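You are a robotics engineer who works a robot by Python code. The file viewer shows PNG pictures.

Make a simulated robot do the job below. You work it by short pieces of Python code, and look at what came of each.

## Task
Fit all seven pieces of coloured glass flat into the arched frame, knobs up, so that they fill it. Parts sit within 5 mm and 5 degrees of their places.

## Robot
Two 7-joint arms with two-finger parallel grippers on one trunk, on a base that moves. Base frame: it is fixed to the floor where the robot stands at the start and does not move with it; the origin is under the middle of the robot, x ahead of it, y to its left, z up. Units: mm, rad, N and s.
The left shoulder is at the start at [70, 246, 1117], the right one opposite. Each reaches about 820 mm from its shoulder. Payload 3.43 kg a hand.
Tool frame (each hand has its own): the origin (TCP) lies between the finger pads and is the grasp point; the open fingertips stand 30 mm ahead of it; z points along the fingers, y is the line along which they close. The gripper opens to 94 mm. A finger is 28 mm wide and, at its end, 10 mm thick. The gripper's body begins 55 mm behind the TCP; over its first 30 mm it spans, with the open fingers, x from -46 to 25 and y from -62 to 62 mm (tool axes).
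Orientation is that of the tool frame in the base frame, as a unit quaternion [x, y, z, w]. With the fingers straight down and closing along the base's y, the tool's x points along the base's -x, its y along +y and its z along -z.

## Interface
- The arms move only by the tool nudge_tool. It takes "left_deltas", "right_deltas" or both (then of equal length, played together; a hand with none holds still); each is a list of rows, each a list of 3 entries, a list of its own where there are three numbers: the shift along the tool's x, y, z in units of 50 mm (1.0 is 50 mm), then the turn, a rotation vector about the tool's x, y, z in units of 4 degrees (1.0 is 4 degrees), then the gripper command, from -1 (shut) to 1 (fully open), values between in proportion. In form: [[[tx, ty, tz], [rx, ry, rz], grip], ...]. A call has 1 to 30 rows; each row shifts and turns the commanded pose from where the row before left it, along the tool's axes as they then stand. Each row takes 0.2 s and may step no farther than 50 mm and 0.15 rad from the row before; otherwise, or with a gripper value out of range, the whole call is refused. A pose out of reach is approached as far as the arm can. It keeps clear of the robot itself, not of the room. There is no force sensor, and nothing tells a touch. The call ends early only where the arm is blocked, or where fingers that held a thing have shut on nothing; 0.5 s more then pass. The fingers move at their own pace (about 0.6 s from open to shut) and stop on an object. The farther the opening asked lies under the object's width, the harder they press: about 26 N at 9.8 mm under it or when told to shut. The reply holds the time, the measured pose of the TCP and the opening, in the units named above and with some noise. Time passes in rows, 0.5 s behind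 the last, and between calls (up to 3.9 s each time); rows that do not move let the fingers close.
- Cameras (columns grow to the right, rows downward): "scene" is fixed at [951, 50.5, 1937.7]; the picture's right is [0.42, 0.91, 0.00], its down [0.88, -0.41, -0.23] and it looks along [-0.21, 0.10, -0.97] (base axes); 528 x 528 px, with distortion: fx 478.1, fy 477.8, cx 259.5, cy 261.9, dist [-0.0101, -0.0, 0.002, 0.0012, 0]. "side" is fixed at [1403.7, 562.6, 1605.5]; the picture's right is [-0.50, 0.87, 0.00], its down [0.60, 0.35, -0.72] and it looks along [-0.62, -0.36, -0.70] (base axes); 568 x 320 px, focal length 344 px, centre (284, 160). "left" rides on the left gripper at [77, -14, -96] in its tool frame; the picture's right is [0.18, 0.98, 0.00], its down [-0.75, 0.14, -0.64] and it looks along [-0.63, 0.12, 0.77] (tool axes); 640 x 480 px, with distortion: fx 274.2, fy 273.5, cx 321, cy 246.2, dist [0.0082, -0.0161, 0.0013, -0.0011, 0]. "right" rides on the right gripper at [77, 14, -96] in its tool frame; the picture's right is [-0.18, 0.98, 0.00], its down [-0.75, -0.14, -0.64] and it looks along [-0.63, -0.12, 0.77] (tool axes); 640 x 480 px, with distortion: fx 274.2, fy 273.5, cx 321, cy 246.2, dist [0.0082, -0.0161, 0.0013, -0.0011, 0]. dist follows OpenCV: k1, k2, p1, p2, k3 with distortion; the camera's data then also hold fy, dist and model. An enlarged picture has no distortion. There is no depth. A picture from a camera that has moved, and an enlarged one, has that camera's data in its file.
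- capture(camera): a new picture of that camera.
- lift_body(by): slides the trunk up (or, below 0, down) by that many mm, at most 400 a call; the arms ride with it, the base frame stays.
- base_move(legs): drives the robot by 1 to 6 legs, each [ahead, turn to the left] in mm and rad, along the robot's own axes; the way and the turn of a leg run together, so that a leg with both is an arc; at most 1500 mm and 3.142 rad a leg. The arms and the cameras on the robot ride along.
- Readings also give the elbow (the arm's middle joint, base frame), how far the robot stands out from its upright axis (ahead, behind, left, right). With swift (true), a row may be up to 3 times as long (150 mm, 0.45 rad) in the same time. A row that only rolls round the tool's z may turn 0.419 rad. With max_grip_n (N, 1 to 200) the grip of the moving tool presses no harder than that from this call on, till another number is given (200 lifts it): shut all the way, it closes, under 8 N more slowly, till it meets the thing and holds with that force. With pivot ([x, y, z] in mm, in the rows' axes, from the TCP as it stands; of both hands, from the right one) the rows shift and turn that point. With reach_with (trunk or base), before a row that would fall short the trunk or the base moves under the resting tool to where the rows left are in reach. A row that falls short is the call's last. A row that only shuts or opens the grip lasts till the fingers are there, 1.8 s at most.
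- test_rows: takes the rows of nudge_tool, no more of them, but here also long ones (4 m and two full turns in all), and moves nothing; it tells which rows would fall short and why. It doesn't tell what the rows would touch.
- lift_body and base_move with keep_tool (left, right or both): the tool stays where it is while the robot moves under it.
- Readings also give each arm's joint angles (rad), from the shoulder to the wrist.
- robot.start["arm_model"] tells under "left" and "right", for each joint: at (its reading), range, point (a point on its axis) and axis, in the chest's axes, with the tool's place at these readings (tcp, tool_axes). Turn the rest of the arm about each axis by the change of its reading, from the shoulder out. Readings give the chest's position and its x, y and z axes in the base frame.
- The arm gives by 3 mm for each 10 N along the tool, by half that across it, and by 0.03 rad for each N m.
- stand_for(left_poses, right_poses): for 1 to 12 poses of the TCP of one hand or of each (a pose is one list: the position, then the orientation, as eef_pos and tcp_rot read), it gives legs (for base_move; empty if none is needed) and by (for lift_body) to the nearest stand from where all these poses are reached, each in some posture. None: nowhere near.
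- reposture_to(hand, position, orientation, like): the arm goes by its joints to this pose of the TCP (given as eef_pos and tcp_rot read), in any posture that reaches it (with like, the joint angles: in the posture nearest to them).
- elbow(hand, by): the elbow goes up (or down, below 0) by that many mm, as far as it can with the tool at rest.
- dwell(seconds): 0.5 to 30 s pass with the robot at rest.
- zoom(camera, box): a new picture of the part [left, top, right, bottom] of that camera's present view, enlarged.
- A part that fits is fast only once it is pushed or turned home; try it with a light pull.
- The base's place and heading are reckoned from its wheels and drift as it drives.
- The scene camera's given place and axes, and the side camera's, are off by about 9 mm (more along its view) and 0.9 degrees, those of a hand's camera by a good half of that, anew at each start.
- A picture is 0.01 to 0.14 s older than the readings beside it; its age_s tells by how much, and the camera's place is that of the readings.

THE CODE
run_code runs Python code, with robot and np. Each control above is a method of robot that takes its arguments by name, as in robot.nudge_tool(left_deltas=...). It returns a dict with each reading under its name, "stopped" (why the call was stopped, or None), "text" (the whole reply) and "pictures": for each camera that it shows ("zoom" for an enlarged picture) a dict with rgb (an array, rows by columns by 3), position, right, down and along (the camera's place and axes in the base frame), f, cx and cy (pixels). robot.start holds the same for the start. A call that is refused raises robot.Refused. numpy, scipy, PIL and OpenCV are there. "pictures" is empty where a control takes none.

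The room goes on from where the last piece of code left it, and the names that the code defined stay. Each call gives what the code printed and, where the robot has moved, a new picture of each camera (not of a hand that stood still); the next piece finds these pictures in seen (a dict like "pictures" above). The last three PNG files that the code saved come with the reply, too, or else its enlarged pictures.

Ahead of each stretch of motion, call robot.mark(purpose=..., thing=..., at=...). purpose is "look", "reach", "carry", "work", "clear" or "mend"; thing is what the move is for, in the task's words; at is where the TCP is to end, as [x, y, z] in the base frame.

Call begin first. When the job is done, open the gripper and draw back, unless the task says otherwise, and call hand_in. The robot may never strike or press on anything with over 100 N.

Request:
begin()

```text
The code runs in /workdir/runs/start0.
time: 0.0
left_eef_pos: [495.4, 314.2, 1105.6]
left_tcp_rot: [0.0, 1.0, 0.0, 0.0]
left_width: 94.1
left_joint angles: [2.862, 0.007, -0.182, 1.656, 0.457, -1.431, 0.216]
left_elbow: [177.4, 251.9, 1388.8]
right_eef_pos: [351.7, -65.4, 1065.6]
right_tcp_rot: [0.0, 1.0, 0.0, 0.0]
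right_width: 94.2
right_joint angles: [2.402, 0.583, 1.218, 2.105, 1.737, 1.656, -2.309]
right_elbow: [253.7, -381.7, 1301.3]
trunk travel left (down, up): [-697.0, 143.0]
robot x, y, heading: [-1.3, 2.2, 0.003]
stands out: [544.0, 272.0, 376.0, 453.0]
chest position: [-0.5, -0.8, 1116.7]
chest axes: [[1.0, 0.0, -0.0001], [0.0, 1.0, 0.0], [0.0001, 0.0, 1.0]]
at 0 s; pictures: scene, right, left, side
```

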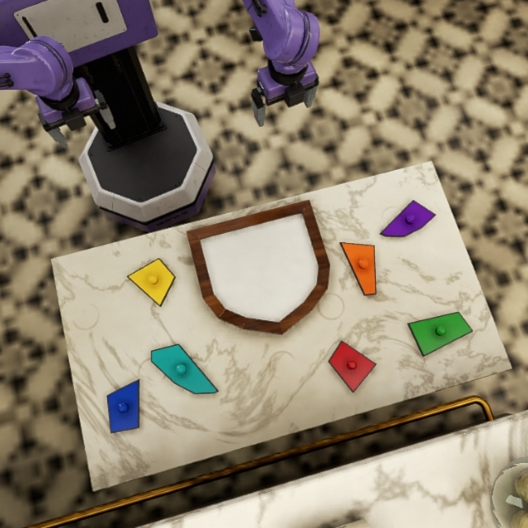

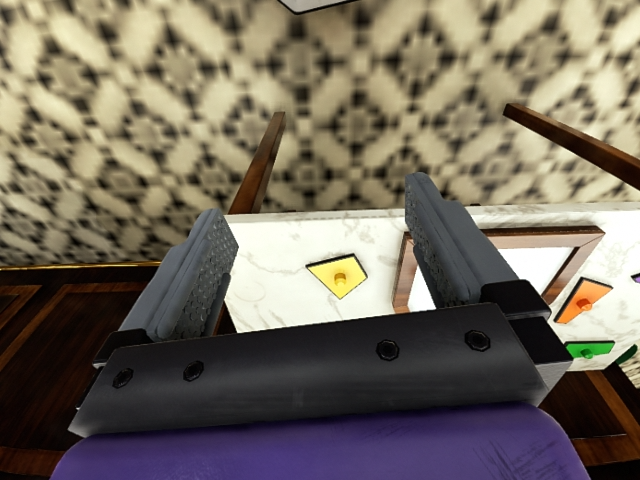

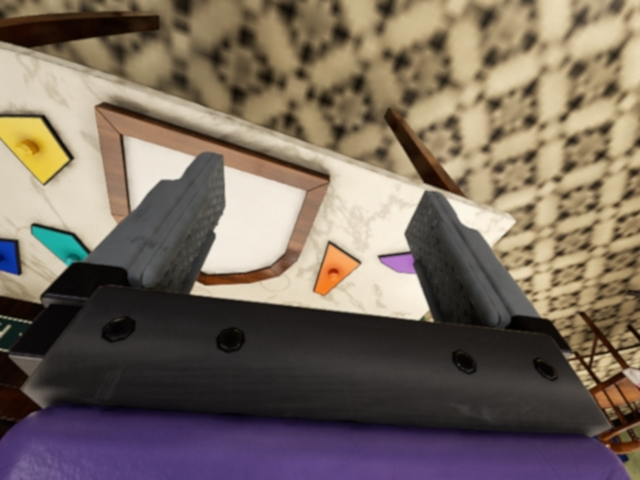

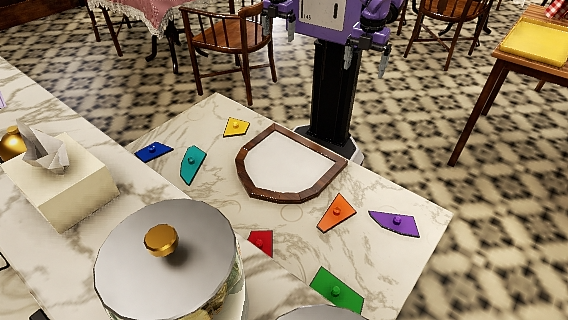

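```python
import json, cv2
from PIL import Image
s=robot.start
for k,v in s.items():
    if k=='pictures':
        for c,p in v.items():
            print(c,{kk:(vv if kk!='rgb' else vv.shape) for kk,vv in p.items()})
    elif k!='text': print(k,v)
r=robot.zoom(camera='scene',box=[170,180,346,356])
print({kk:(vv if kk!='rgb' else vv.shape) for kk,vv in r['pictures']['zoom'].items()})
```

```text
stopped None
time 0.0
left_eef_pos [495.4, 314.2, 1105.6]
left_tcp_rot [0.0, 1.0, 0.0, 0.0]
left_width 94.1
left_joint angles [2.862, 0.007, -0.182, 1.656, 0.457, -1.431, 0.216]
left_elbow [177.4, 251.9, 1388.8]
right_eef_pos [351.7, -65.4, 1065.6]
right_tcp_rot [0.0, 1.0, 0.0, 0.0]
right_width 94.2
right_joint angles [2.402, 0.583, 1.218, 2.105, 1.737, 1.656, -2.309]
right_elbow [253.7, -381.7, 1301.3]
trunk travel left (down, up) [-697.0, 143.0]
robot x, y, heading [-1.3, 2.2, 0.003]
stands out [544.0, 272.0, 376.0, 453.0]
chest position [-0.5, -0.8, 1116.7]
chest axes [[1.0, 0.0, -0.0001], [0.0, 1.0, 0.0], [0.0001, 0.0, 1.0]]
scene {'position': array([ 951. ,   50.5, 1937.7]), 'right': array([0.4168, 0.909 , 0.    ]), 'down': array([ 0.8842, -0.4055, -0.2321]), 'along': array([-0.211 ,  0.0968, -0.9727]), 'f': 478.1, 'cx': 259.5, 'cy': 261.9, 'fy': 477.8, 'dist': array([-0.0101, -0.    ,  0.002 ,  0.0012,  0.    ]), 'model': 'radial', 'age_s': 0.046, 'rgb': (528, 528, 3)}
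right {'position': array([ 277.2,  -50.2, 1161.5]), 'right': array([ 1.830e-01,  9.831e-01, -9.000e-04]), 'down': array([ 0.7548, -0.1399,  0.6408]), 'along': array([ 0.6299, -0.1179, -0.7676]), 'f': 274.2, 'cx': 321.0, 'cy': 246.2, 'fy': 273.5, 'dist': array([ 0.0082, -0.0161,  0.0013, -0.0011,  0.    ]), 'model': 'radial', 'age_s': 0.04, 'rgb': (480, 640, 3)}
left {'position': array([ 419.4,  299. , 1203.6]), 'right': array([-0.1852,  0.9827, -0.0017]), 'down': array([0.7534, 0.1432, 0.6418]), 'along': array([ 0.6309,  0.1175, -0.7669]), 'f': 274.2, 'cx': 321.0, 'cy': 246.2, 'fy': 273.5, 'dist': array([ 0.0082, -0.0161,  0.0013, -0.0011,  0.    ]), 'model': 'radial', 'age_s': 0.038, 'rgb': (480, 640, 3)}
side {'position': array([1403.7,  562.6, 1605.5]), 'right': array([-0.4982,  0.867 ,  0.    ]), 'down': array([ 0.6047,  0.3475, -0.7166]), 'along': array([-0.6213, -0.357 , -0.6975]), 'f': 344.4, 'cx': 284.0, 'cy': 160.0, 'age_s': 0.056, 'rgb': (320, 568, 3)}
arm_model {'left': {'at': [2.86199, 0.00698, -0.18186, 1.65684, 0.45658, -1.431, 0.21677], 'range': [[-1.15192, 2.96706], [-0.40143, 2.56563], [-2.56563, 2.56563], [0.03491, 2.51327], [-2.86234, 2.86234], [-2.86234, 2.86234], [-3.00197, 3.00197]], 'point': [[69.9, 177.0, 0.1], [69.9, 246.2, 0.1], [93.8, 246.9, 83.6], [177.7, 253.6, 270.3], [286.5, 273.5, 260.1], [495.3, 314.4, 179.6], [495.3, 314.4, 124.6]], 'axis': [[0.0, -1.0, 0.0], [-0.9612, 0.0, 0.2758], [-0.2758, -0.007, -0.9612], [-0.1757, 0.9835, 0.0432], [-0.9178, -0.1796, 0.3542], [-0.1865, -0.8456, 0.5002], [-0.0005, 0.0001, 1.0]], 'slides': [False, False, False, False, False, False, False], 'tcp': [495.4, 314.3, -10.4], 'tool_axes': [[-1.0, 0.0, -0.0005], [0.0, 1.0, -0.0001], [0.0005, -0.0001, -1.0]]}, 'right': {'at': [2.4014, 0.58381, 1.21859, 2.10487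, 1.73643, 1.65702, -2.30959], 'range': [[-1.15192, 2.96706], [-0.40143, 2.56563], [-2.56563, 2.56563], [0.03491, 2.51327], [-2.86234, 2.86234], [-2.86234, 2.86234], [-3.00197, 3.00197]], 'point': [[69.9, -177.1, 0.1], [69.9, -246.3, 0.1], [118.7, -294.2, 53.6], [250.7, -382.7, 182.9], [299.1, -282.7, 181.1], [352.1, -65.6, 139.0], [352.2, -65.6, 84.0]], 'axis': [[0.0, -1.0, 0.0], [0.7384, 0.0, -0.6743], [0.5627, -0.5512, 0.6161], [-0.5649, 0.2879, 0.7734], [0.2332, 0.9547, -0.185], [-0.6401, 0.5833, -0.5], [0.0003, 0.0005, -1.0]], 'slides': [False, False, False, False, False, False, False], 'tcp': [352.2, -65.5, -51.0], 'tool_axes': [[-1.0, -0.0001, -0.0003], [-0.0001, 1.0, 0.0005], [0.0003, 0.0005, -1.0]]}}
{'position': array([ 951. ,   50.5, 1937.7]), 'right': array([0.4168, 0.909 , 0.    ]), 'down': array([ 0.8842, -0.4055, -0.2321]), 'along': array([-0.211 ,  0.0968, -0.9727]), 'f': 1432.2, 'cx': 268.7, 'cy': 246.0, 'age_s': 0.046, 'rgb': (528, 528, 3)}
at 0 s; pictures: 002_zoom.png
```

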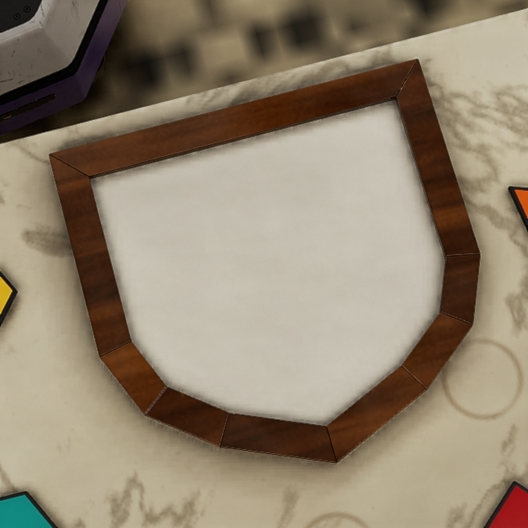

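```python
import pickle
cent={'yellow':(152,281),'teal':(184,369),'blue':(124,406),'red':(352,366),'green':(440,333),'orange':(360,268),'purple':(408,218)}
Z={}
for n,(u,v) in cent.items():
    Z[n]=robot.zoom(camera='scene',box=[u-44,v-44,u+44,v+44])['pictures']['zoom']
    print(n,Z[n]['f'],Z[n]['cx'],Z[n]['cy'],Z[n]['rgb'].shape)
Z['frame']=r['pictures']['zoom']
ns=list(cent)
im=np.vstack([np.hstack([Z[n]['rgb'] for n in ns[:2]]),np.hstack([Z[n]['rgb'] for n in ns[2:4]])])
Image.fromarray(im).save('a.png')
im=np.vstack([np.hstack([Z[n]['rgb'] for n in ns[4:6]]),np.hstack([Z[n]['rgb'] for n in [ns[6],'frame']])])
Image.fromarray(im).save('b.png')
```

```text
yellow 2858.9 907.9 150.2 (528, 528, 3)
teal 2861.7 716.3 -377.4 (528, 528, 3)
blue 2853.6 1074.7 -597.0 (528, 528, 3)
red 2869.7 -290.7 -360.6 (528, 528, 3)
green 2861.7 -816.5 -160.9 (528, 528, 3)
orange 2864.3 -338.2 227.8 (528, 528, 3)
purple 2856.3 -623.9 527.4 (528, 528, 3)
at 0 s; pictures: a.png, b.png
```

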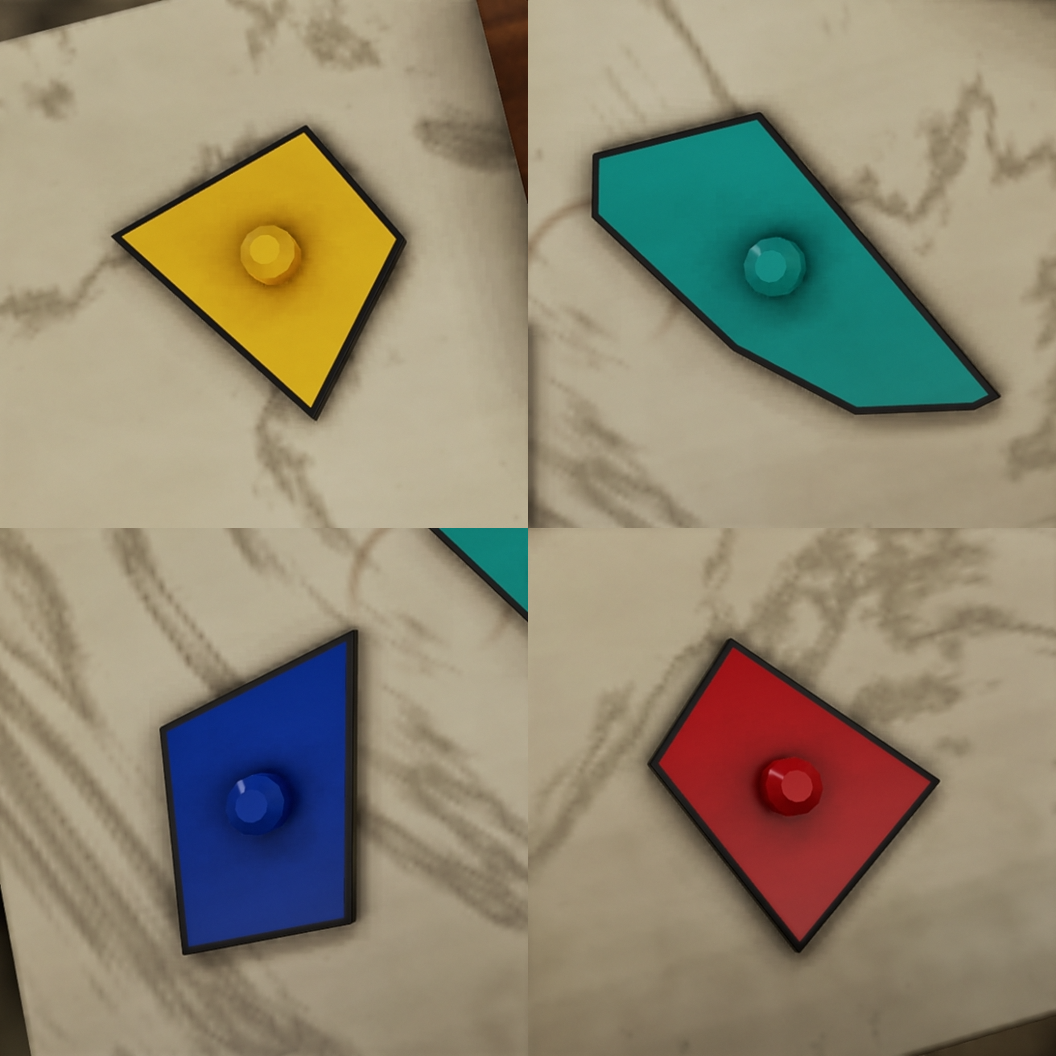

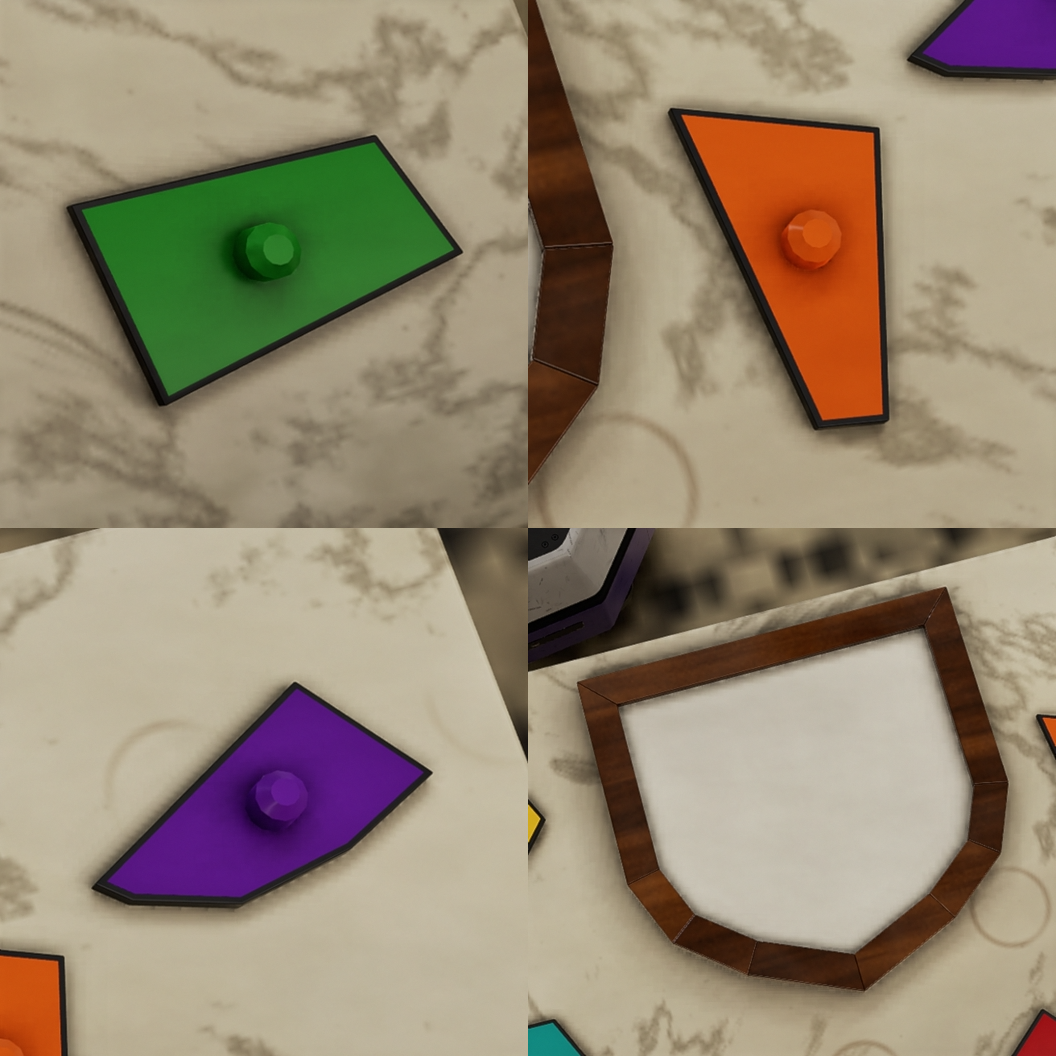

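```python
cs={'yellow':(237,127),'teal':(192,164),'blue':(153,151),'red':(260,242),'green':(336,290),'orange':(337,213),'purple':(395,224)}
ZS={}
for n,(u,v) in cs.items():
    ZS[n]=robot.zoom(camera='side',box=[u-47,v-27,u+48,v+27])['pictures']['zoom']
    print(n,ZS[n]['f'],ZS[n]['cx'],ZS[n]['cy'],ZS[n]['rgb'].shape)
ZS['frame']=robot.zoom(camera='side',box=[215,118,370,208])['pictures']['zoom']
print(ZS['frame']['rgb'].shape)
def tile(ims,cols):
    h=max(i.shape[0] for i in ims); w=max(i.shape[1] for i in ims)
    rows=(len(ims)+cols-1)//cols
    o=np.zeros((rows*h,cols*w,3),np.uint8)
    for k,i in enumerate(ims):
        o[(k//cols)*h:(k//cols)*h+i.shape[0],(k%cols)*w:(k%cols)*w+i.shape[1]]=i
    return o
Image.fromarray(tile([ZS[n]['rgb'] for n in ns[:4]],2)).save('a.png')
Image.fromarray(tile([ZS[n]['rgb'] for n in ns[4:]+['frame']],2)).save('b.png')
```

```text
yellow 2040.9 559.6 355.6 (320, 568, 3)
teal 2040.9 826.2 136.3 (320, 568, 3)
blue 2040.9 1057.3 213.3 (320, 568, 3)
red 2040.9 423.3 -325.9 (320, 568, 3)
green 2040.9 -27.1 -610.4 (320, 568, 3)
orange 2040.9 -33.0 -154.1 (320, 568, 3)
purple 2040.9 -376.7 -219.3 (320, 568, 3)
(320, 568, 3)
at 0 s; pictures: a.png, b.png
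```

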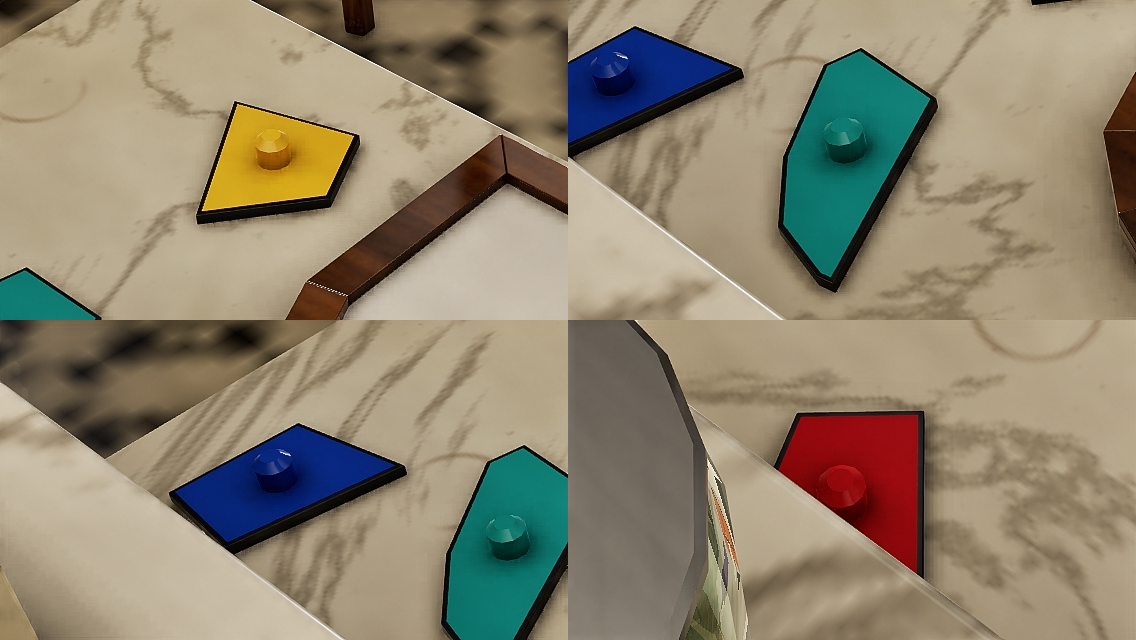

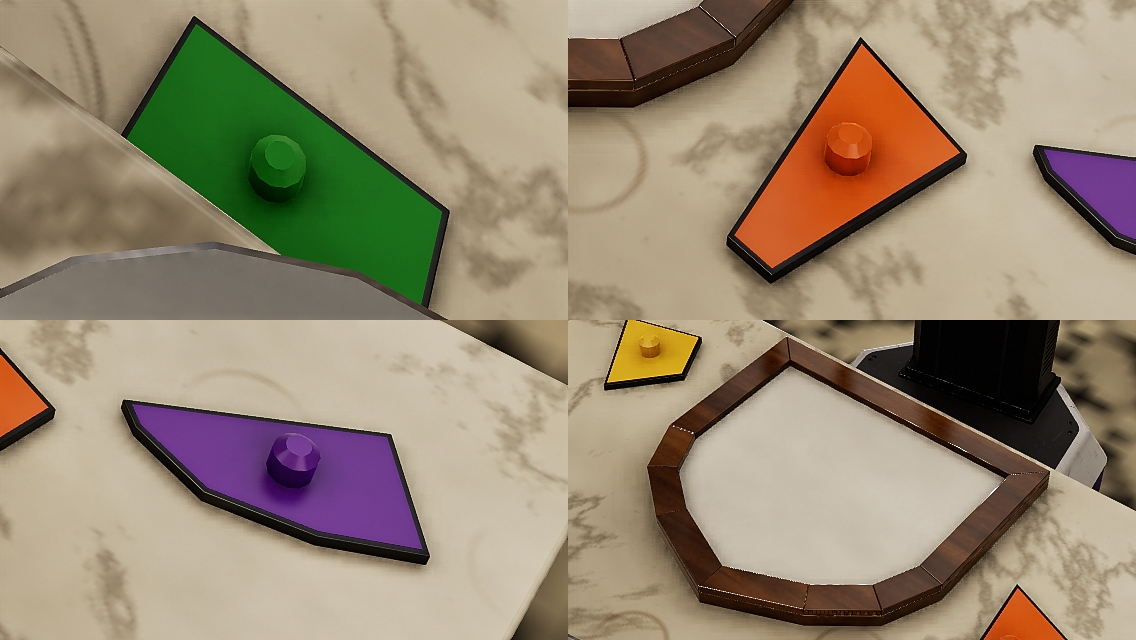

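```python
ZL={};ZR={}
def zm(cam,u,v,w,h): return robot.zoom(camera=cam,box=[int(u-w/2),int(v-h/2),int(u+w/2),int(v+h/2)])['pictures']['zoom']
ZL['yellow']=zm('left',60,150,120,90)
ZL['orange']=zm('left',360,268,120,90)
ZL['frame']=zm('left',215,195,280,210)
ZL['teal']=zm('left',60,250,120,90)
ZR['yellow']=zm('right',338,275,120,90)
ZR['orange']=zm('right',580,315,120,90)
ZR['frame']=zm('right',500,275,240,180)
Image.fromarray(tile([z['rgb'] for z in ZL.values()],2)).save('a.png')
Image.fromarray(tile([z['rgb'] for z in ZR.values()],2)).save('b.png')
for z in list(ZL.values())+list(ZR.values()): print({k:v for k,v in z.items() if k!='rgb'},z['rgb'].shape)
```

```text
{'position': array([ 419.4,  299. , 1203.6]), 'right': array([-0.1852,  0.9827, -0.0017]), 'down': array([0.7534, 0.1432, 0.6418]), 'along': array([ 0.6309,  0.1175, -0.7669]), 'f': 1339.9, 'cx': 1620.6, 'cy': 725.3, 'age_s': 0.038} (480, 640, 3)
{'position': array([ 419.4,  299. , 1203.6]), 'right': array([-0.1852,  0.9827, -0.0017]), 'down': array([0.7534, 0.1432, 0.6418]), 'along': array([ 0.6309,  0.1175, -0.7669]), 'f': 1459.7, 'cx': 112.0, 'cy': 124.0, 'age_s': 0.038} (480, 640, 3)
{'position': array([ 419.4,  299. , 1203.6]), 'right': array([-0.1852,  0.9827, -0.0017]), 'down': array([0.7534, 0.1432, 0.6418]), 'along': array([ 0.6309,  0.1175, -0.7669]), 'f': 618.6, 'cx': 561.7, 'cy': 358.4, 'age_s': 0.038} (480, 640, 3)
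{'position': array([ 419.4,  299. , 1203.6]), 'right': array([-0.1852,  0.9827, -0.0017]), 'down': array([0.7534, 0.1432, 0.6418]), 'along': array([ 0.6309,  0.1175, -0.7669]), 'f': 1387.8, 'cx': 1654.7, 'cy': 222.9, 'age_s': 0.038} (480, 640, 3)
{'position': array([ 277.2,  -50.2, 1161.5]), 'right': array([ 1.830e-01,  9.831e-01, -9.000e-04]), 'down': array([ 0.7548, -0.1399,  0.6408]), 'along': array([ 0.6299, -0.1179, -0.7676]), 'f': 1459.7, 'cx': 229.4, 'cy': 86.7, 'age_s': 0.04} (480, 640, 3)
{'position': array([ 277.2,  -50.2, 1161.5]), 'right': array([ 1.830e-01,  9.831e-01, -9.000e-04]), 'down': array([ 0.7548, -0.1399,  0.6408]), 'along': array([ 0.6299, -0.1179, -0.7676]), 'f': 1348.5, 'cx': -981.1, 'cy': -106.3, 'age_s': 0.04} (480, 640, 3)
{'position': array([ 277.2,  -50.2, 1161.5]), 'right': array([ 1.830e-01,  9.831e-01, -9.000e-04]), 'down': array([ 0.7548, -0.1399,  0.6408]), 'along': array([ 0.6299, -0.1179, -0.7676]), 'f': 708.9, 'cx': -152.5, 'cy': 164.5, 'age_s': 0.04} (480, 640, 3)
at 0 s; pictures: a.png, b.png
```

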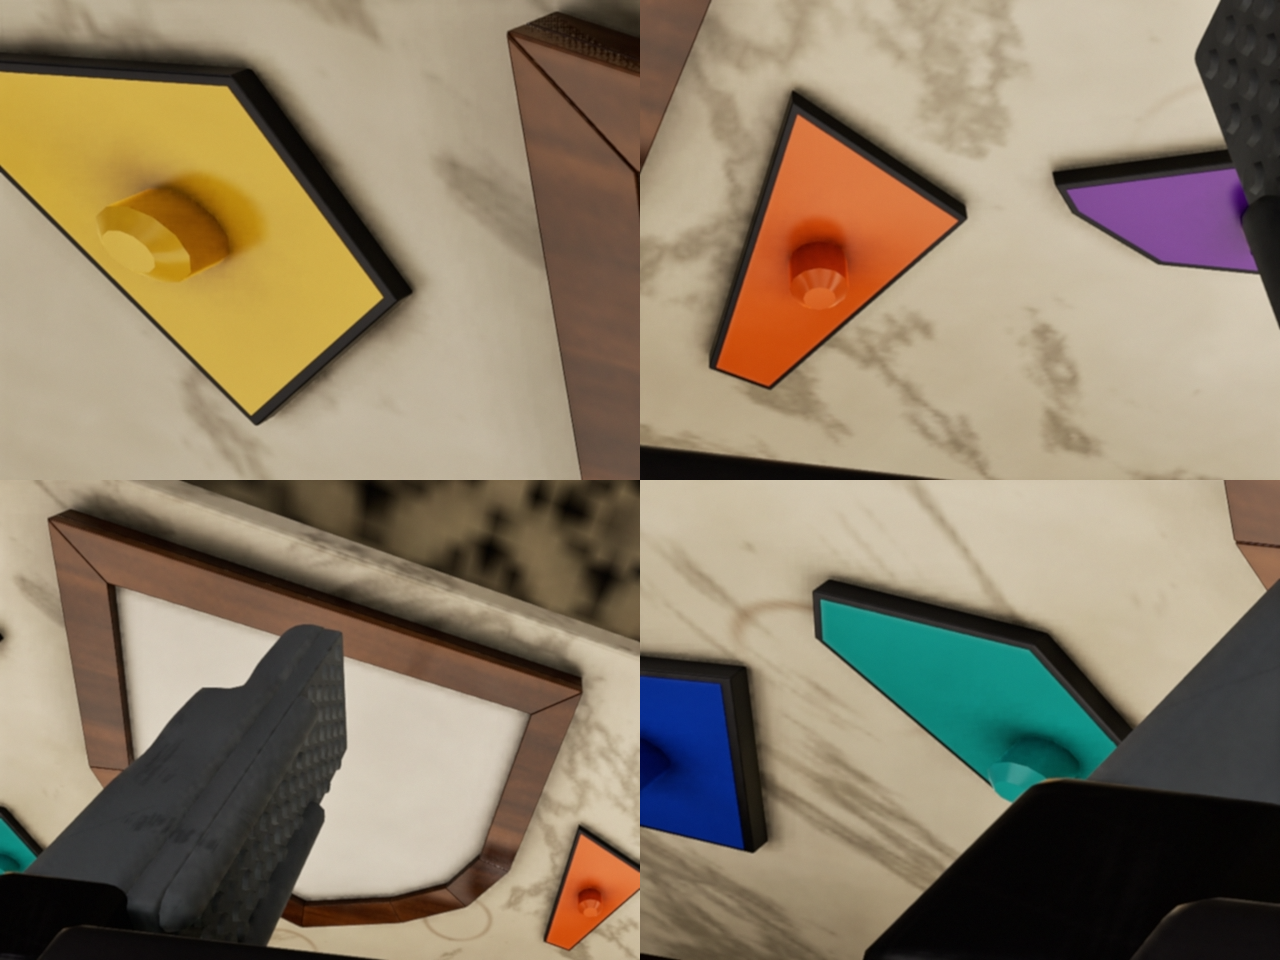

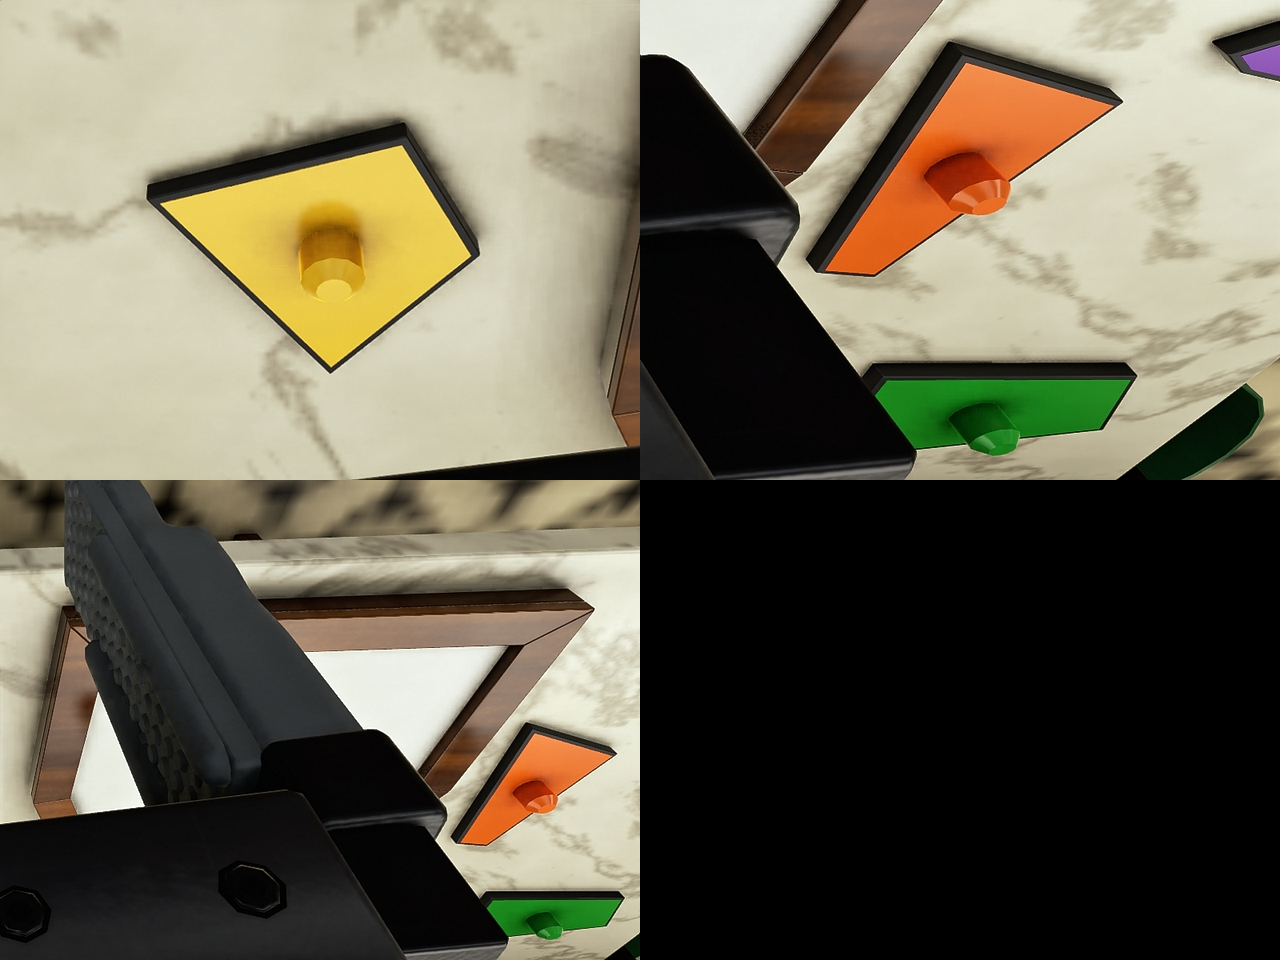

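```python
from scipy.ndimage import map_coordinates
from scipy.spatial.transform import Rotation as Rot
from scipy.optimize import least_squares
def camRC(p,d=None):
    R=np.array([p['right'],p['down'],p['along']],float).T
    u,_,vt=np.linalg.svd(R); R=u@vt
    C=np.array(p['position'],float)
    if d is not None:
        C=C+R@d[:3]; R=R@Rot.from_rotvec(d[3:6]).as_matrix()
    return R,C
def proj(P,p,d=None):
    R,C=camRC(p,d); X=(np.atleast_2d(P)-C)@R
    x=X[:,0]/X[:,2]; y=X[:,1]/X[:,2]
    if 'dist' in p:
        k1,k2,p1,p2,k3=p['dist']; r2=x*x+y*y; k=1+k1*r2+k2*r2*r2+k3*r2**3
        x,y=x*k+2*p1*x*y+p2*(r2+2*x*x), y*k+p1*(r2+2*y*y)+2*p2*x*y
    return np.c_[p['f']*x+p['cx']-0.5,p.get('fy',p['f'])*y+p['cy']-0.5]
def rays(uv,p,d=None):
    R,C=camRC(p,d); uv=np.atleast_2d(np.array(uv,float))+0.5
    if 'dist' in p:
        K=np.array([[p['f'],0,p['cx']],[0,p['fy'],p['cy']],[0,0,1]])
        xy=cv2.undistortPoints(uv.reshape(-1,1,2),K,np.array(p['dist'])).reshape(-1,2)
    else: xy=np.c_[(uv[:,0]-p['cx'])/p['f'],(uv[:,1]-p['cy'])/p['f']]
    return C,np.c_[xy,np.ones(len(xy))]@R.T
def back(uv,p,z,d=None):
    C,D=rays(uv,p,d); return C+D*((z-C[2])/D[:,2])[:,None]
def tri(obs):
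    A=np.zeros((3,3));b=np.zeros(3)
    for uv,p,d in obs:
        C,D=rays(uv,p,d); D=D[0]/np.linalg.norm(D[0]); M=np.eye(3)-np.outer(D,D); A+=M;b+=M@C
    return np.linalg.solve(A,b)
def edge_pts(img,a,b,cen,w=4,step=2,margin=5,minc=25):
    # colour -> black transition along edge a-b
    f=img.astype(float); V=f.max(2); S=V-f.min(2)
    L=np.linalg.norm(b-a); t=(b-a)/L; n=np.array([t[1],-t[0]])
    if n@((a+b)/2-cen)<0:n=-n
    out=[]; ss=np.arange(-w-2,w+2.01,0.25)
    for s_ in np.arange(min(margin,L/3),L-min(margin,L/3),step):
        q=a+t*s_+ss[:,None]*n
        if q.min()<1 or q[:,0].max()>img.shape[1]-2 or q[:,1].max()>img.shape[0]-2: continue
        v=map_coordinates(S,[q[:,1],q[:,0]],order=1); vv=map_coordinates(V,[q[:,1],q[:,0]],order=1)
        hi=v[:6].mean()
        if hi<minc or hi/vv[:6].mean()<0.4: continue
        lo=v.min()
        if lo>0.4*hi: continue
        th=(hi+lo)/2; i=np.argmax(v<th)
        if i<4: continue
        x=ss[i-1]+0.25*(v[i-1]-th)/(v[i-1]-v[i]); out.append(a+t*s_+x*n)
    return np.array(out).reshape(-1,2)
def fitline(P):
    for _ in range(3):
        c=P.mean(0); u,s_,vt=np.linalg.svd(P-c,full_matrices=False); n=vt[1]; e=(P-c)@n
        k=np.abs(e)<max(0.3,2.5*e.std()); P=P[k]
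    return np.r_[n,-n@c],e.std()
def refine_poly(img,V,w=4):
    V=np.array(V,float)
    for it in range(2):
        cen=V.mean(0); Ls=[fitline(edge_pts(img,V[i],V[(i+1)%len(V)],cen,w=w,step=1))[0] for i in range(len(V))]
        V=np.array([(lambda x:x[:2]/x[2])(np.cross(Ls[i-1],Ls[i])) for i in range(len(V))])
    return V
init={'yellow':[(121,237),(305,133),(396,239),(312,408)],
'teal':[(71,159),(229,120),(461,395),(444,403),(328,407),(209,344),(70,213)],
'blue':[(167,204),(347,112),(345,389),(188,419)],
'red':[(204,120),(403,254),(271,413),(131,236)],
'green':[(83,210),(373,142),(455,250),(170,397)],
'orange':[(154,115),(346,134),(355,414),(295,420)],
'purple':[(107,354),(296,161),(424,244),(349,312),(241,369),(135,366)]}
PV={n:refine_poly(Z[n]['rgb'],v) for n,v in init.items()}
for n in PV: print(n,PV[n].round(1).tolist())
print(tri([(PV['yellow'][0],Z['yellow'],None),((237,104),ZS['yellow'],None)]))
print(tri([(PV['yellow'][0],Z['yellow'],None),((160,203),ZR['yellow'],None)]))
print(tri([((229,86),ZL['yellow'],None),((402,145),ZR['yellow'],None)]))
print(tri([((158,114),ZL['orange'],None),((328,62),ZR['orange'],None)]))
print(tri([((158,114),ZL['orange'],None),(PV['orange'][0],Z['orange'],None)]))
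```

```text
yellow [[120.7, 236.1], [303.6, 131.9], [395.9, 238.5], [310.4, 407.5]]
teal [[70.7, 158.7], [228.5, 119.3], [459.8, 394.1], [444.2, 401.9], [328.2, 406.4], [208.5, 343.8], [70.1, 213.3]]
blue [[166.2, 203.5], [345.5, 113.0], [343.4, 389.1], [188.0, 418.2]]
red [[204.6, 118.8], [402.3, 253.5], [271.1, 413.6], [130.0, 234.9]]
green [[81.1, 209.5], [373.8, 141.8], [453.8, 249.0], [168.1, 395.6]]
orange [[152.4, 114.1], [345.2, 132.3], [354.2, 413.8], [294.0, 419.8]]
purple [[106.2, 353.1], [296.4, 160.1], [423.4, 243.8], [347.2, 314.2], [240.3, 368.5], [134.0, 365.2]]
[ 605.26639142 -136.79230582  814.06098844]
[ 608.27245542 -137.45132002  813.82946627]
[588.71878005 -52.39427014 818.83511825]
[743.24447533 375.15267539 803.7504818 ]
[744.74171815 372.68613011 797.54099899]
at 0 s; pictures: none, as the robot has not moved
```

```python
man=[('side',ZS['yellow'],'yellow',{0:(237,104),1:(353,136),2:(326,196),3:(202,211)}),
('side',ZS['blue'],'blue',{0:(298,106),1:(396,146),2:(233,220),3:(176,172)}),
('side',ZS['orange'],'orange',{0:(293,43),1:(392,152),2:(204,268),3:(166,234)}),
('side',ZS['purple'],'purple',{0:(131,84),1:(387,117),2:(422,229)}),
('side',ZS['green'],'green',{0:(196,23),1:(443,212)}),
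('left',ZL['yellow'],'yellow',{1:(229,86),2:(383,297),3:(253,416)}),
('left',ZL['orange'],'orange',{0:(158,114),1:(317,219),2:(128,385),3:(77,367)}),
('left',ZL['teal'],'teal',{0:(181,120),1:(388,168),6:(182,158)}),
('right',ZR['yellow'],'yellow',{0:(160,203),1:(402,145),2:(470,254),3:(331,368)}),
('right',ZR['orange'],'orange',{0:(328,62),1:(473,105),2:(234,274),3:(188,271)}),
('right',ZR['orange'],'green',{0:(249,380),1:(489,379)})]
man+=[('scene',Z[n],n,dict(enumerate(PV[n]))) for n in ns]
cams=['scene','side','left','right']
sig={'scene':np.r_[5,5,9,[np.radians(.55)]*3],'side':np.r_[5,5,9,[np.radians(.55)]*3],'left':np.r_[3,3,4,[np.radians(.33)]*3],'right':np.r_[3,3,4,[np.radians(.33)]*3]}
def unpack(x):
    D={c:x[6*i:6*i+6] for i,c in enumerate(cams)}; z=x[24]; k=25; W={}
    for n in ns:
        m=len(PV[n]); W[n]=np.c_[x[k:k+2*m].reshape(m,2),np.full(m,z)]; k+=2*m
    return D,z,W
x0=np.r_[np.zeros(24),810,np.concatenate([back(PV[n],Z[n],810)[:,:2].ravel() for n in ns])]
def res(x):
    D,z,W=unpack(x); o=[D[c]/sig[c] for c in cams]
    for c,p,n,ob in man:
        o.append((proj(W[n][list(ob)],p,D[c])-np.array(list(ob.values()))).ravel()/1.0)
    return np.concatenate(o)
sol=least_squares(res,x0,x_scale='jac'); D,zt,W=unpack(sol.x)
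print(zt,sol.cost); 
for c in cams: print(c,D[c][:3].round(1),np.degrees(D[c][3:]).round(2))
views=[('scene',Z[n]) for n in ns]+[('side',ZS[n]) for n in ns]+[('left',ZL[n]) for n in ['yellow','orange','teal']]+[('right',ZR[n]) for n in ['yellow','orange']]
def collect(views,W,D,w=4,names=None):
    E=[]
    for c,p in views:
        for n in (names or W):
            uv=proj(W[n],p,D[c]); m=len(uv)
            if np.abs(uv).max()>3000: continue
            for i in range(m):
                q=edge_pts(p['rgb'],uv[i],uv[(i+1)%m],uv.mean(0),w=w,step=3)
                if len(q)>=3: E.append((c,p,n,i,q))
    return E
def eres(Wn,p,d,i,q):
    a,b=proj(Wn[[i,(i+1)%len(Wn)]],p,d); t=(b-a)/np.linalg.norm(b-a); return (q-a)@np.array([t[1],-t[0]])
E=collect(views,W,D)
def res2(x):
    D,z,W=unpack(x); o=[D[c]/sig[c] for c in cams]; B=dict(zip(cams,x[-4:])); o.append(x[-4:]/0.5)
    for c,p,n,i,q in E: o.append((eres(W[n],p,D[c],i,q)-B[c])/0.8)
    return np.concatenate(o)
sol2=least_squares(res2,np.r_[sol.x,0,0,0,0],x_scale='jac',loss='soft_l1',f_scale=2); D,zt,W=unpack(sol2.x)
print(zt,sol2.cost,len(sol2.fun),sol2.x[-4:]); 
for c in cams: print(c,D[c][:3].round(1),np.degrees(D[c][3:]).round(2))
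cov=np.linalg.inv(sol2.jac.T@sol2.jac); print(np.sqrt(np.diag(cov))[24:30])
for c,p,n,i,q in E:
    e=eres(W[n],p,D[c],i,q)
    if abs(e.mean())>0.5 or e.std()>0.5: print(c,n,i,len(q),e.mean().round(2),e.std().round(2))
for n in ns:
    V=W[n][:,:2]; e=np.roll(V,-1,0)-V; L=np.linalg.norm(e,axis=1); a=np.degrees(np.arctan2(e[:,1],e[:,0])); 
    print(n,V.mean(0).round(),'L',L.round(1),'ang',(180-np.abs((a-np.roll(a,1)+180)%360-180)).round(1))
```

```text
811.2882098530516 32.42172978112481
scene [-4.8 -4.3 -4.2] [ 0.13  0.61 -0.59]
side [ 2.9 -3.3 -8.5] [-0.4  -0.08 -0.19]
left [-1.6  2.1  7.4] [-0.41  0.32  0.11]
right [ 0.6 -1.8 -1.6] [0.13 0.42 0.58]
810.3961697595554 110.79928528886347 5265 [0.06264379 0.03638572 0.25755016 0.10516145]
scene [-2.6 -5.7 -4.5] [-0.05  0.47 -0.59]
side [ 2.3 -1.9 -7.1] [-0.39 -0.15 -0.18]
left [-2.4  2.1  9.6] [-0.46  0.22  0.1 ]
right [ 0.6 -2.  -1.7] [0.03 0.27 0.57]
[3.1800241  2.53473455 2.39687557 2.44618135 2.17278621 2.50348743]
left teal 4 6 3.93 0.8
right green 2 44 -0.06 0.53
right green 3 6 -0.68 1.53
right orange 1 79 0.2 0.62
yellow [641. -77.] L [ 83.6  59.1  75.4 105.7] ang [ 72.4 100.4 114.   73.3]
teal [874. -98.] L [ 62.4 138.7   6.5  44.   51.6  74.6  20.7] ang [101.8 117.7  74.5 155.9 151.6 164.8 133.7]
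blue [ 891. -251.] L [ 74.2 100.9  58.4  78.8] ang [106.7  66.1  97.3  89.9]
red [1014.  263.] L [90.6 80.3 84.5 54. ] ang [ 90.   82.8  79.6 107.7]
green [1032.  495.] L [122.   50.6 130.9  77.9] ang [ 81.1 110.3  82.7  85.9]
orange [824. 396.] L [ 79.4 117.1  24.4 137.3] ang [ 62.3  94.1  97.1 106.5]
purple [766. 547.] L [120.6  62.6  46.3  52.1  44.1  12.3] ang [ 69.8  99.   78.1 165.  151.3 156.8]
at 0 s; pictures: none, as the robot has not moved
```

```python
FZ=[zm('scene',u,v,88,88) for u,v in [(222,245),(292,235),(235,300),(295,298)]]
Image.fromarray(tile([z['rgb'] for z in FZ],2)).save('a.png')
FS=[zm('side',u,v,96,54) for u,v in [(272,145),(315,160),(270,182),(310,185)]]
Image.fromarray(tile([z['rgb'] for z in FS],2)).save('b.png')
FL=[zm('left',u,v,120,90) for u,v in [(130,135),(300,200),(130,210),(255,255)]]
Image.fromarray(tile([z['rgb'] for z in FL],2)).save('c.png')
FR=[zm('right',u,v,120,90) for u,v in [(420,275),(560,260)]]
```

```text
at 0 s; pictures: a.png, b.png, c.png
```

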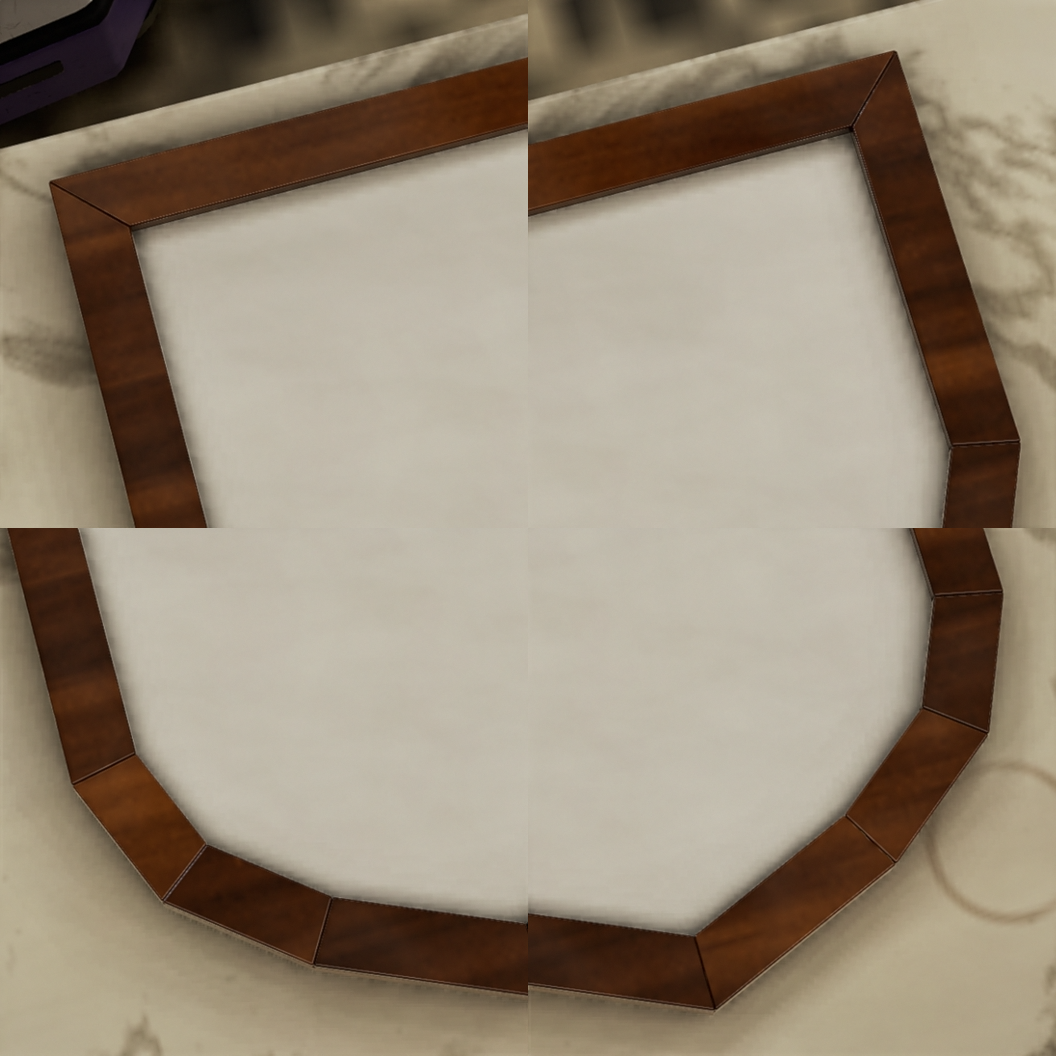

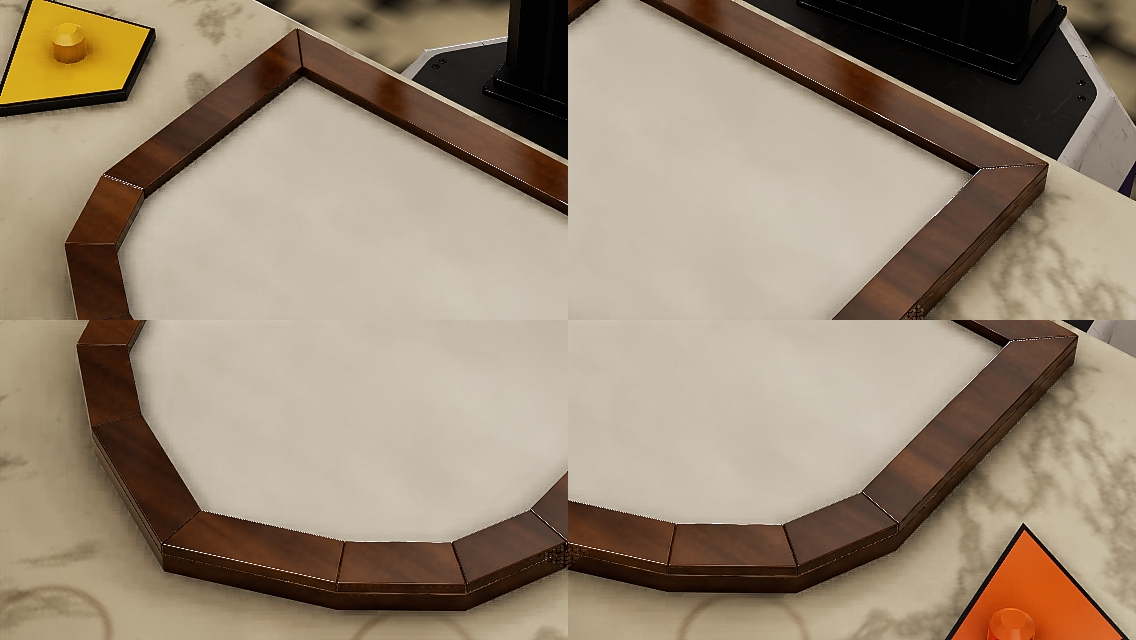

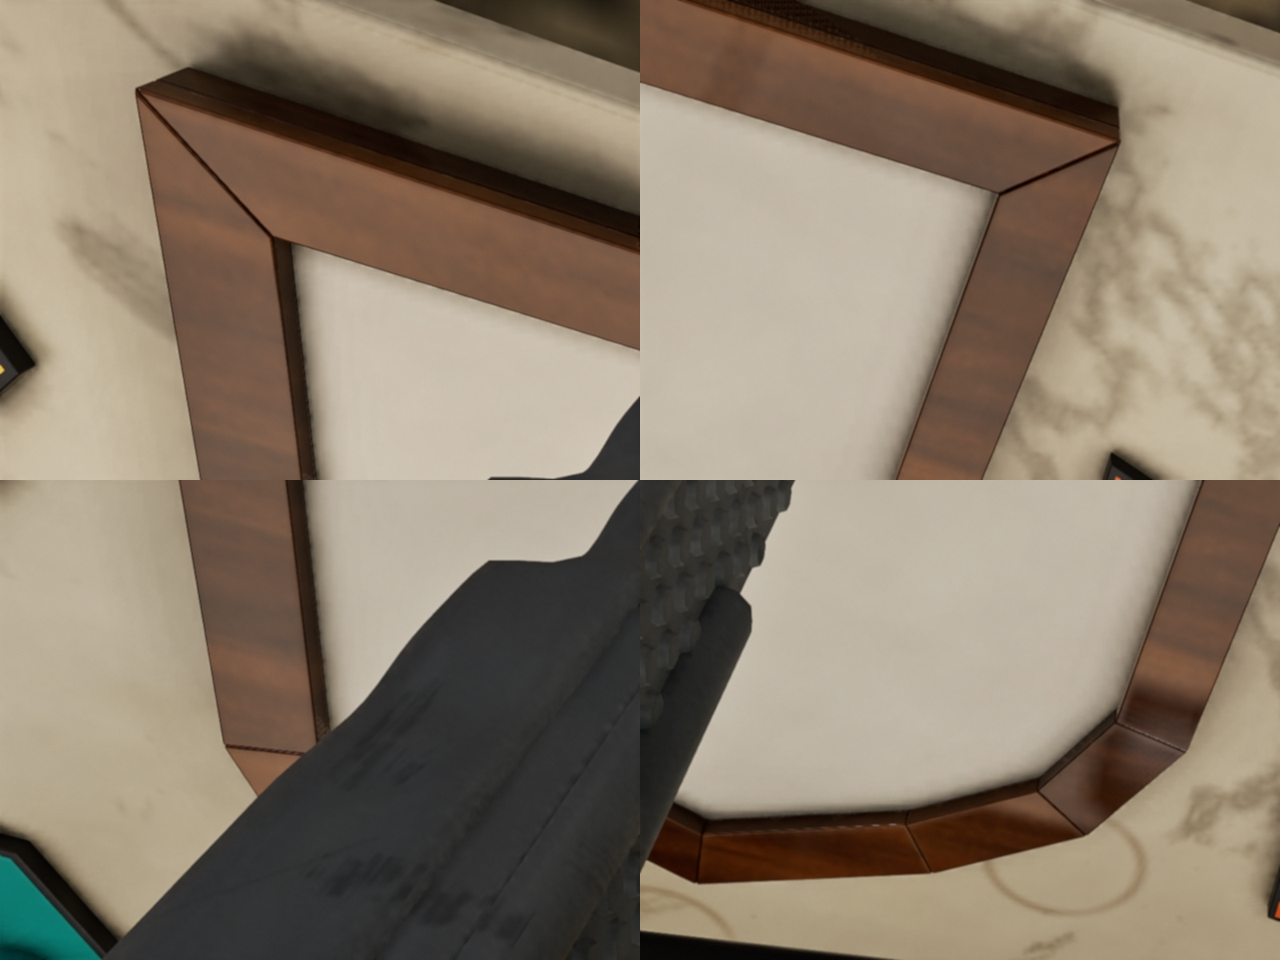

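```python
S_=lambda p,uv:(uv,p,'scene'); I_=lambda p,uv:(uv,p,'side'); L_=lambda p,uv:(uv,p,'left'); R_=lambda p,uv:(uv,p,'right')
fin=[[S_(FZ[0],(130,227)),I_(FS[0],(301,67)),L_(FL[0],(273,237))],
[S_(FZ[1],(324,127)),I_(FS[1],(412,169)),L_(FL[1],(360,194))],
[S_(FZ[3],(405,69)),I_(FS[3],(295,172)),L_(FL[3],(478,241))],
[S_(FZ[3],(395,179)),I_(FS[3],(216,204)),L_(FL[3],(398,312))],
[S_(FZ[3],(318,287)),I_(FS[3],(107,203)),L_(FL[3],(267,345))],
[S_(FZ[3],(168,408)),I_(FS[2],(201,191)),L_(FL[3],(62,355))],
[S_(FZ[2],(331,370)),I_(FS[2],(143,95))],
[S_(FZ[2],(206,316)),I_(FS[0],(116,245))],
[S_(FZ[2],(135,225)),I_(FS[0],(144,189))]]
fout=[[S_(FZ[0],(50,182)),I_(FS[0],(297,29)),L_(FL[0],(136,91))],
[S_(FZ[1],(367,51)),I_(FS[1],(480,164)),L_(FL[1],(479,142))],
[S_(FZ[3],(475,64)),I_(FS[3],(331,205)),L_(FL[3],(546,271))],
[S_(FZ[3],(460,205)),I_(FS[3],(229,248)),L_(FL[3],(446,354))],
[S_(FZ[3],(367,334)),I_(FS[3],(101,246)),L_(FL[3],(291,392))],
[S_(FZ[3],(188,480)),I_(FS[2],(162,224)),L_(FL[3],(58,403))],
[S_(FZ[2],(313,436)),I_(FS[2],(91,108))],
[S_(FZ[2],(163,372)),I_(FS[0],(65,244))],
[S_(FZ[2],(72,255)),I_(FS[0],(104,175)),L_(FL[2],(226,265))]]
def T3(o): return tri([(np.array(uv)-0.5,p,D[c]) for uv,p,c in o])
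FI=np.array([T3(o) for o in fin]); FO=np.array([T3(o) for o in fout]); print(FI.round(1),FO.round(1))
zf=np.r_[FI[:,2],FO[:,2]].mean()
FI=np.array([back(np.array(o[0][0])-0.5,o[0][1],zf,D['scene'])[0] for o in fin])
FO=np.array([back(np.array(o[0][0])-0.5,o[0][1],zf,D['scene'])[0] for o in fout])
def desc(V):
    V=V[:,:2]; e=np.roll(V,-1,0)-V; L=np.linalg.norm(e,axis=1); a=np.degrees(np.arctan2(e[:,1],e[:,0])); 
    print('L',L.round(1),'ang',(180-np.abs((a-np.roll(a,1)+180)%360-180)).round(1),'dir',a.round(1))
desc(FI)
def zbelow(P,uv,p,c):
    zs=np.arange(-30,30,0.05); q=proj(P+np.c_[0*zs,0*zs,zs],p,D[c]); e=np.linalg.norm(q-np.array(uv)+0.5,axis=1); return (P[2]+zs[e.argmin()]).round(1),e.min().round(1)
print('frame top',zf,'floor',zbelow(FI[0],(301,77),FS[0],'side'),zbelow(FI[5],(66,340),FL[3],'left'),zbelow(FI[4],(267,330),FL[3],'left'))
print('table',zbelow(FO[0],(189,67),FL[0],'left'),zbelow(FO[1],(477,108),FL[1],'left'),zbelow(FO[5],(164,251),FS[2],'side'))
Po=back(np.array([147,198])-.5,ZR['yellow'],zt,D['right'])[0]; print('piece bottom',zbelow(Po,(148,185),ZR['yellow'],'right'))
print('knob top',T3([S_(Z['yellow'],(264,249)),I_(ZS['yellow'],(272,135)),L_(ZL['yellow'],(127,252)),R_(ZR['yellow'],(333,291))]),
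T3([S_(Z['orange'],(289,233)),I_(ZS['orange'],(282,133)),L_(ZL['orange'],(179,298)),R_(ZR['orange'],(349,206))]))
def area(V): x,y=V[:,0],V[:,1]; return 0.5*np.sum(x*np.roll(y,-1)-y*np.roll(x,-1))
print(area(FI),[area(W[n]).round() for n in ns],sum(area(W[n]) for n in ns))
# border width
for n in ns:
    p=Z[n]; uv=proj(W[n],p,D['scene']); g=p['rgb'].astype(float).mean(2); o=[]
    for i in range(len(uv)):
        a,b=W[n][i],W[n][(i+1)%len(uv)]; t=(b-a)/np.linalg.norm(b-a); nn=np.array([t[1],-t[0],0])
        if nn@((a+b)/2-W[n].mean(0))<0: nn=-nn
        if nn@(p['position']-a)>0: continue
        ss=np.arange(1,6,.05); pr=np.mean([map_coordinates(g,proj(a+(b-a)*f_+ss[:,None]*nn,p,D['scene']).T[::-1],order=1) for f_ in np.linspace(.2,.8,30)],0)
        th=(pr.min()+pr[45:55].mean())/2; o.append(ss[np.argmax((pr>th)&(ss>1.3))].round(2))
    print(n,o)
```

```text
[[595.8  59.7 823.8]
 [635.1 317.3 823.6]
 [773.4 296.4 823.5]
 [812.6 272.2 824.4]
 [839.2 225.4 824.2]
 [858.4 151.6 824. ]
 [817.1  86.4 822.4]
 [778.1  49.9 823. ]
 [733.7  38.5 824.3]] [[565.1  37.5 823.8]
 [612.6 347.8 823.7]
 [783.4 322.1 823.5]
 [832.7 291.1 823.1]
 [863.9 235.4 823.5]
 [886.7 147.3 823.9]
 [838.5  69.  823. ]
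 [791.7  25.7 823.6]
 [734.9  11.5 823.9]]
L [260.2 140.4  45.2  53.6  76.2  77.5  53.5  46.  139.7] ang [ 90.1  89.8 158.  150.6 164.7 134.  164.1 151.7 156.9] dir [  81.3   -8.9  -30.9  -60.3  -75.5 -121.5 -137.4 -165.7  171.1]
frame top 823.6260617233578 floor (np.float64(816.2), np.float64(1.5)) (np.float64(817.3), np.float64(4.2)) (np.float64(816.9), np.float64(4.4))
table (np.float64(802.8), np.float64(1.0)) (np.float64(803.3), np.float64(0.2)) (np.float64(803.1), np.float64(1.9))
piece bottom (np.float64(804.1), np.float64(0.4))
knob top [641.8788066  -80.59664853 829.52525225] [813.1926794  397.22034874 829.45951952]
-54899.746262156834 [np.float64(-6249.0), np.float64(-7975.0), np.float64(-5725.0), np.float64(-5782.0), np.float64(-7978.0), np.float64(-6246.0), np.float64(-5923.0)] -45876.71985020373
yellow [np.float64(2.5), np.float64(2.8), np.float64(2.8)]
teal [np.float64(2.8), np.float64(2.95), np.float64(2.85), np.float64(2.8), np.float64(2.75)]
blue [np.float64(2.8), np.float64(2.9), np.float64(2.65)]
red [np.float64(2.75), np.float64(2.7)]
green [np.float64(2.9), np.float64(2.5), np.float64(2.8)]
orange [np.float64(2.6), np.float64(2.55)]
purple [np.float64(2.85), np.float64(2.4), np.float64(2.9)]
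at 0 s; pictures: none, as the robot has not moved
```

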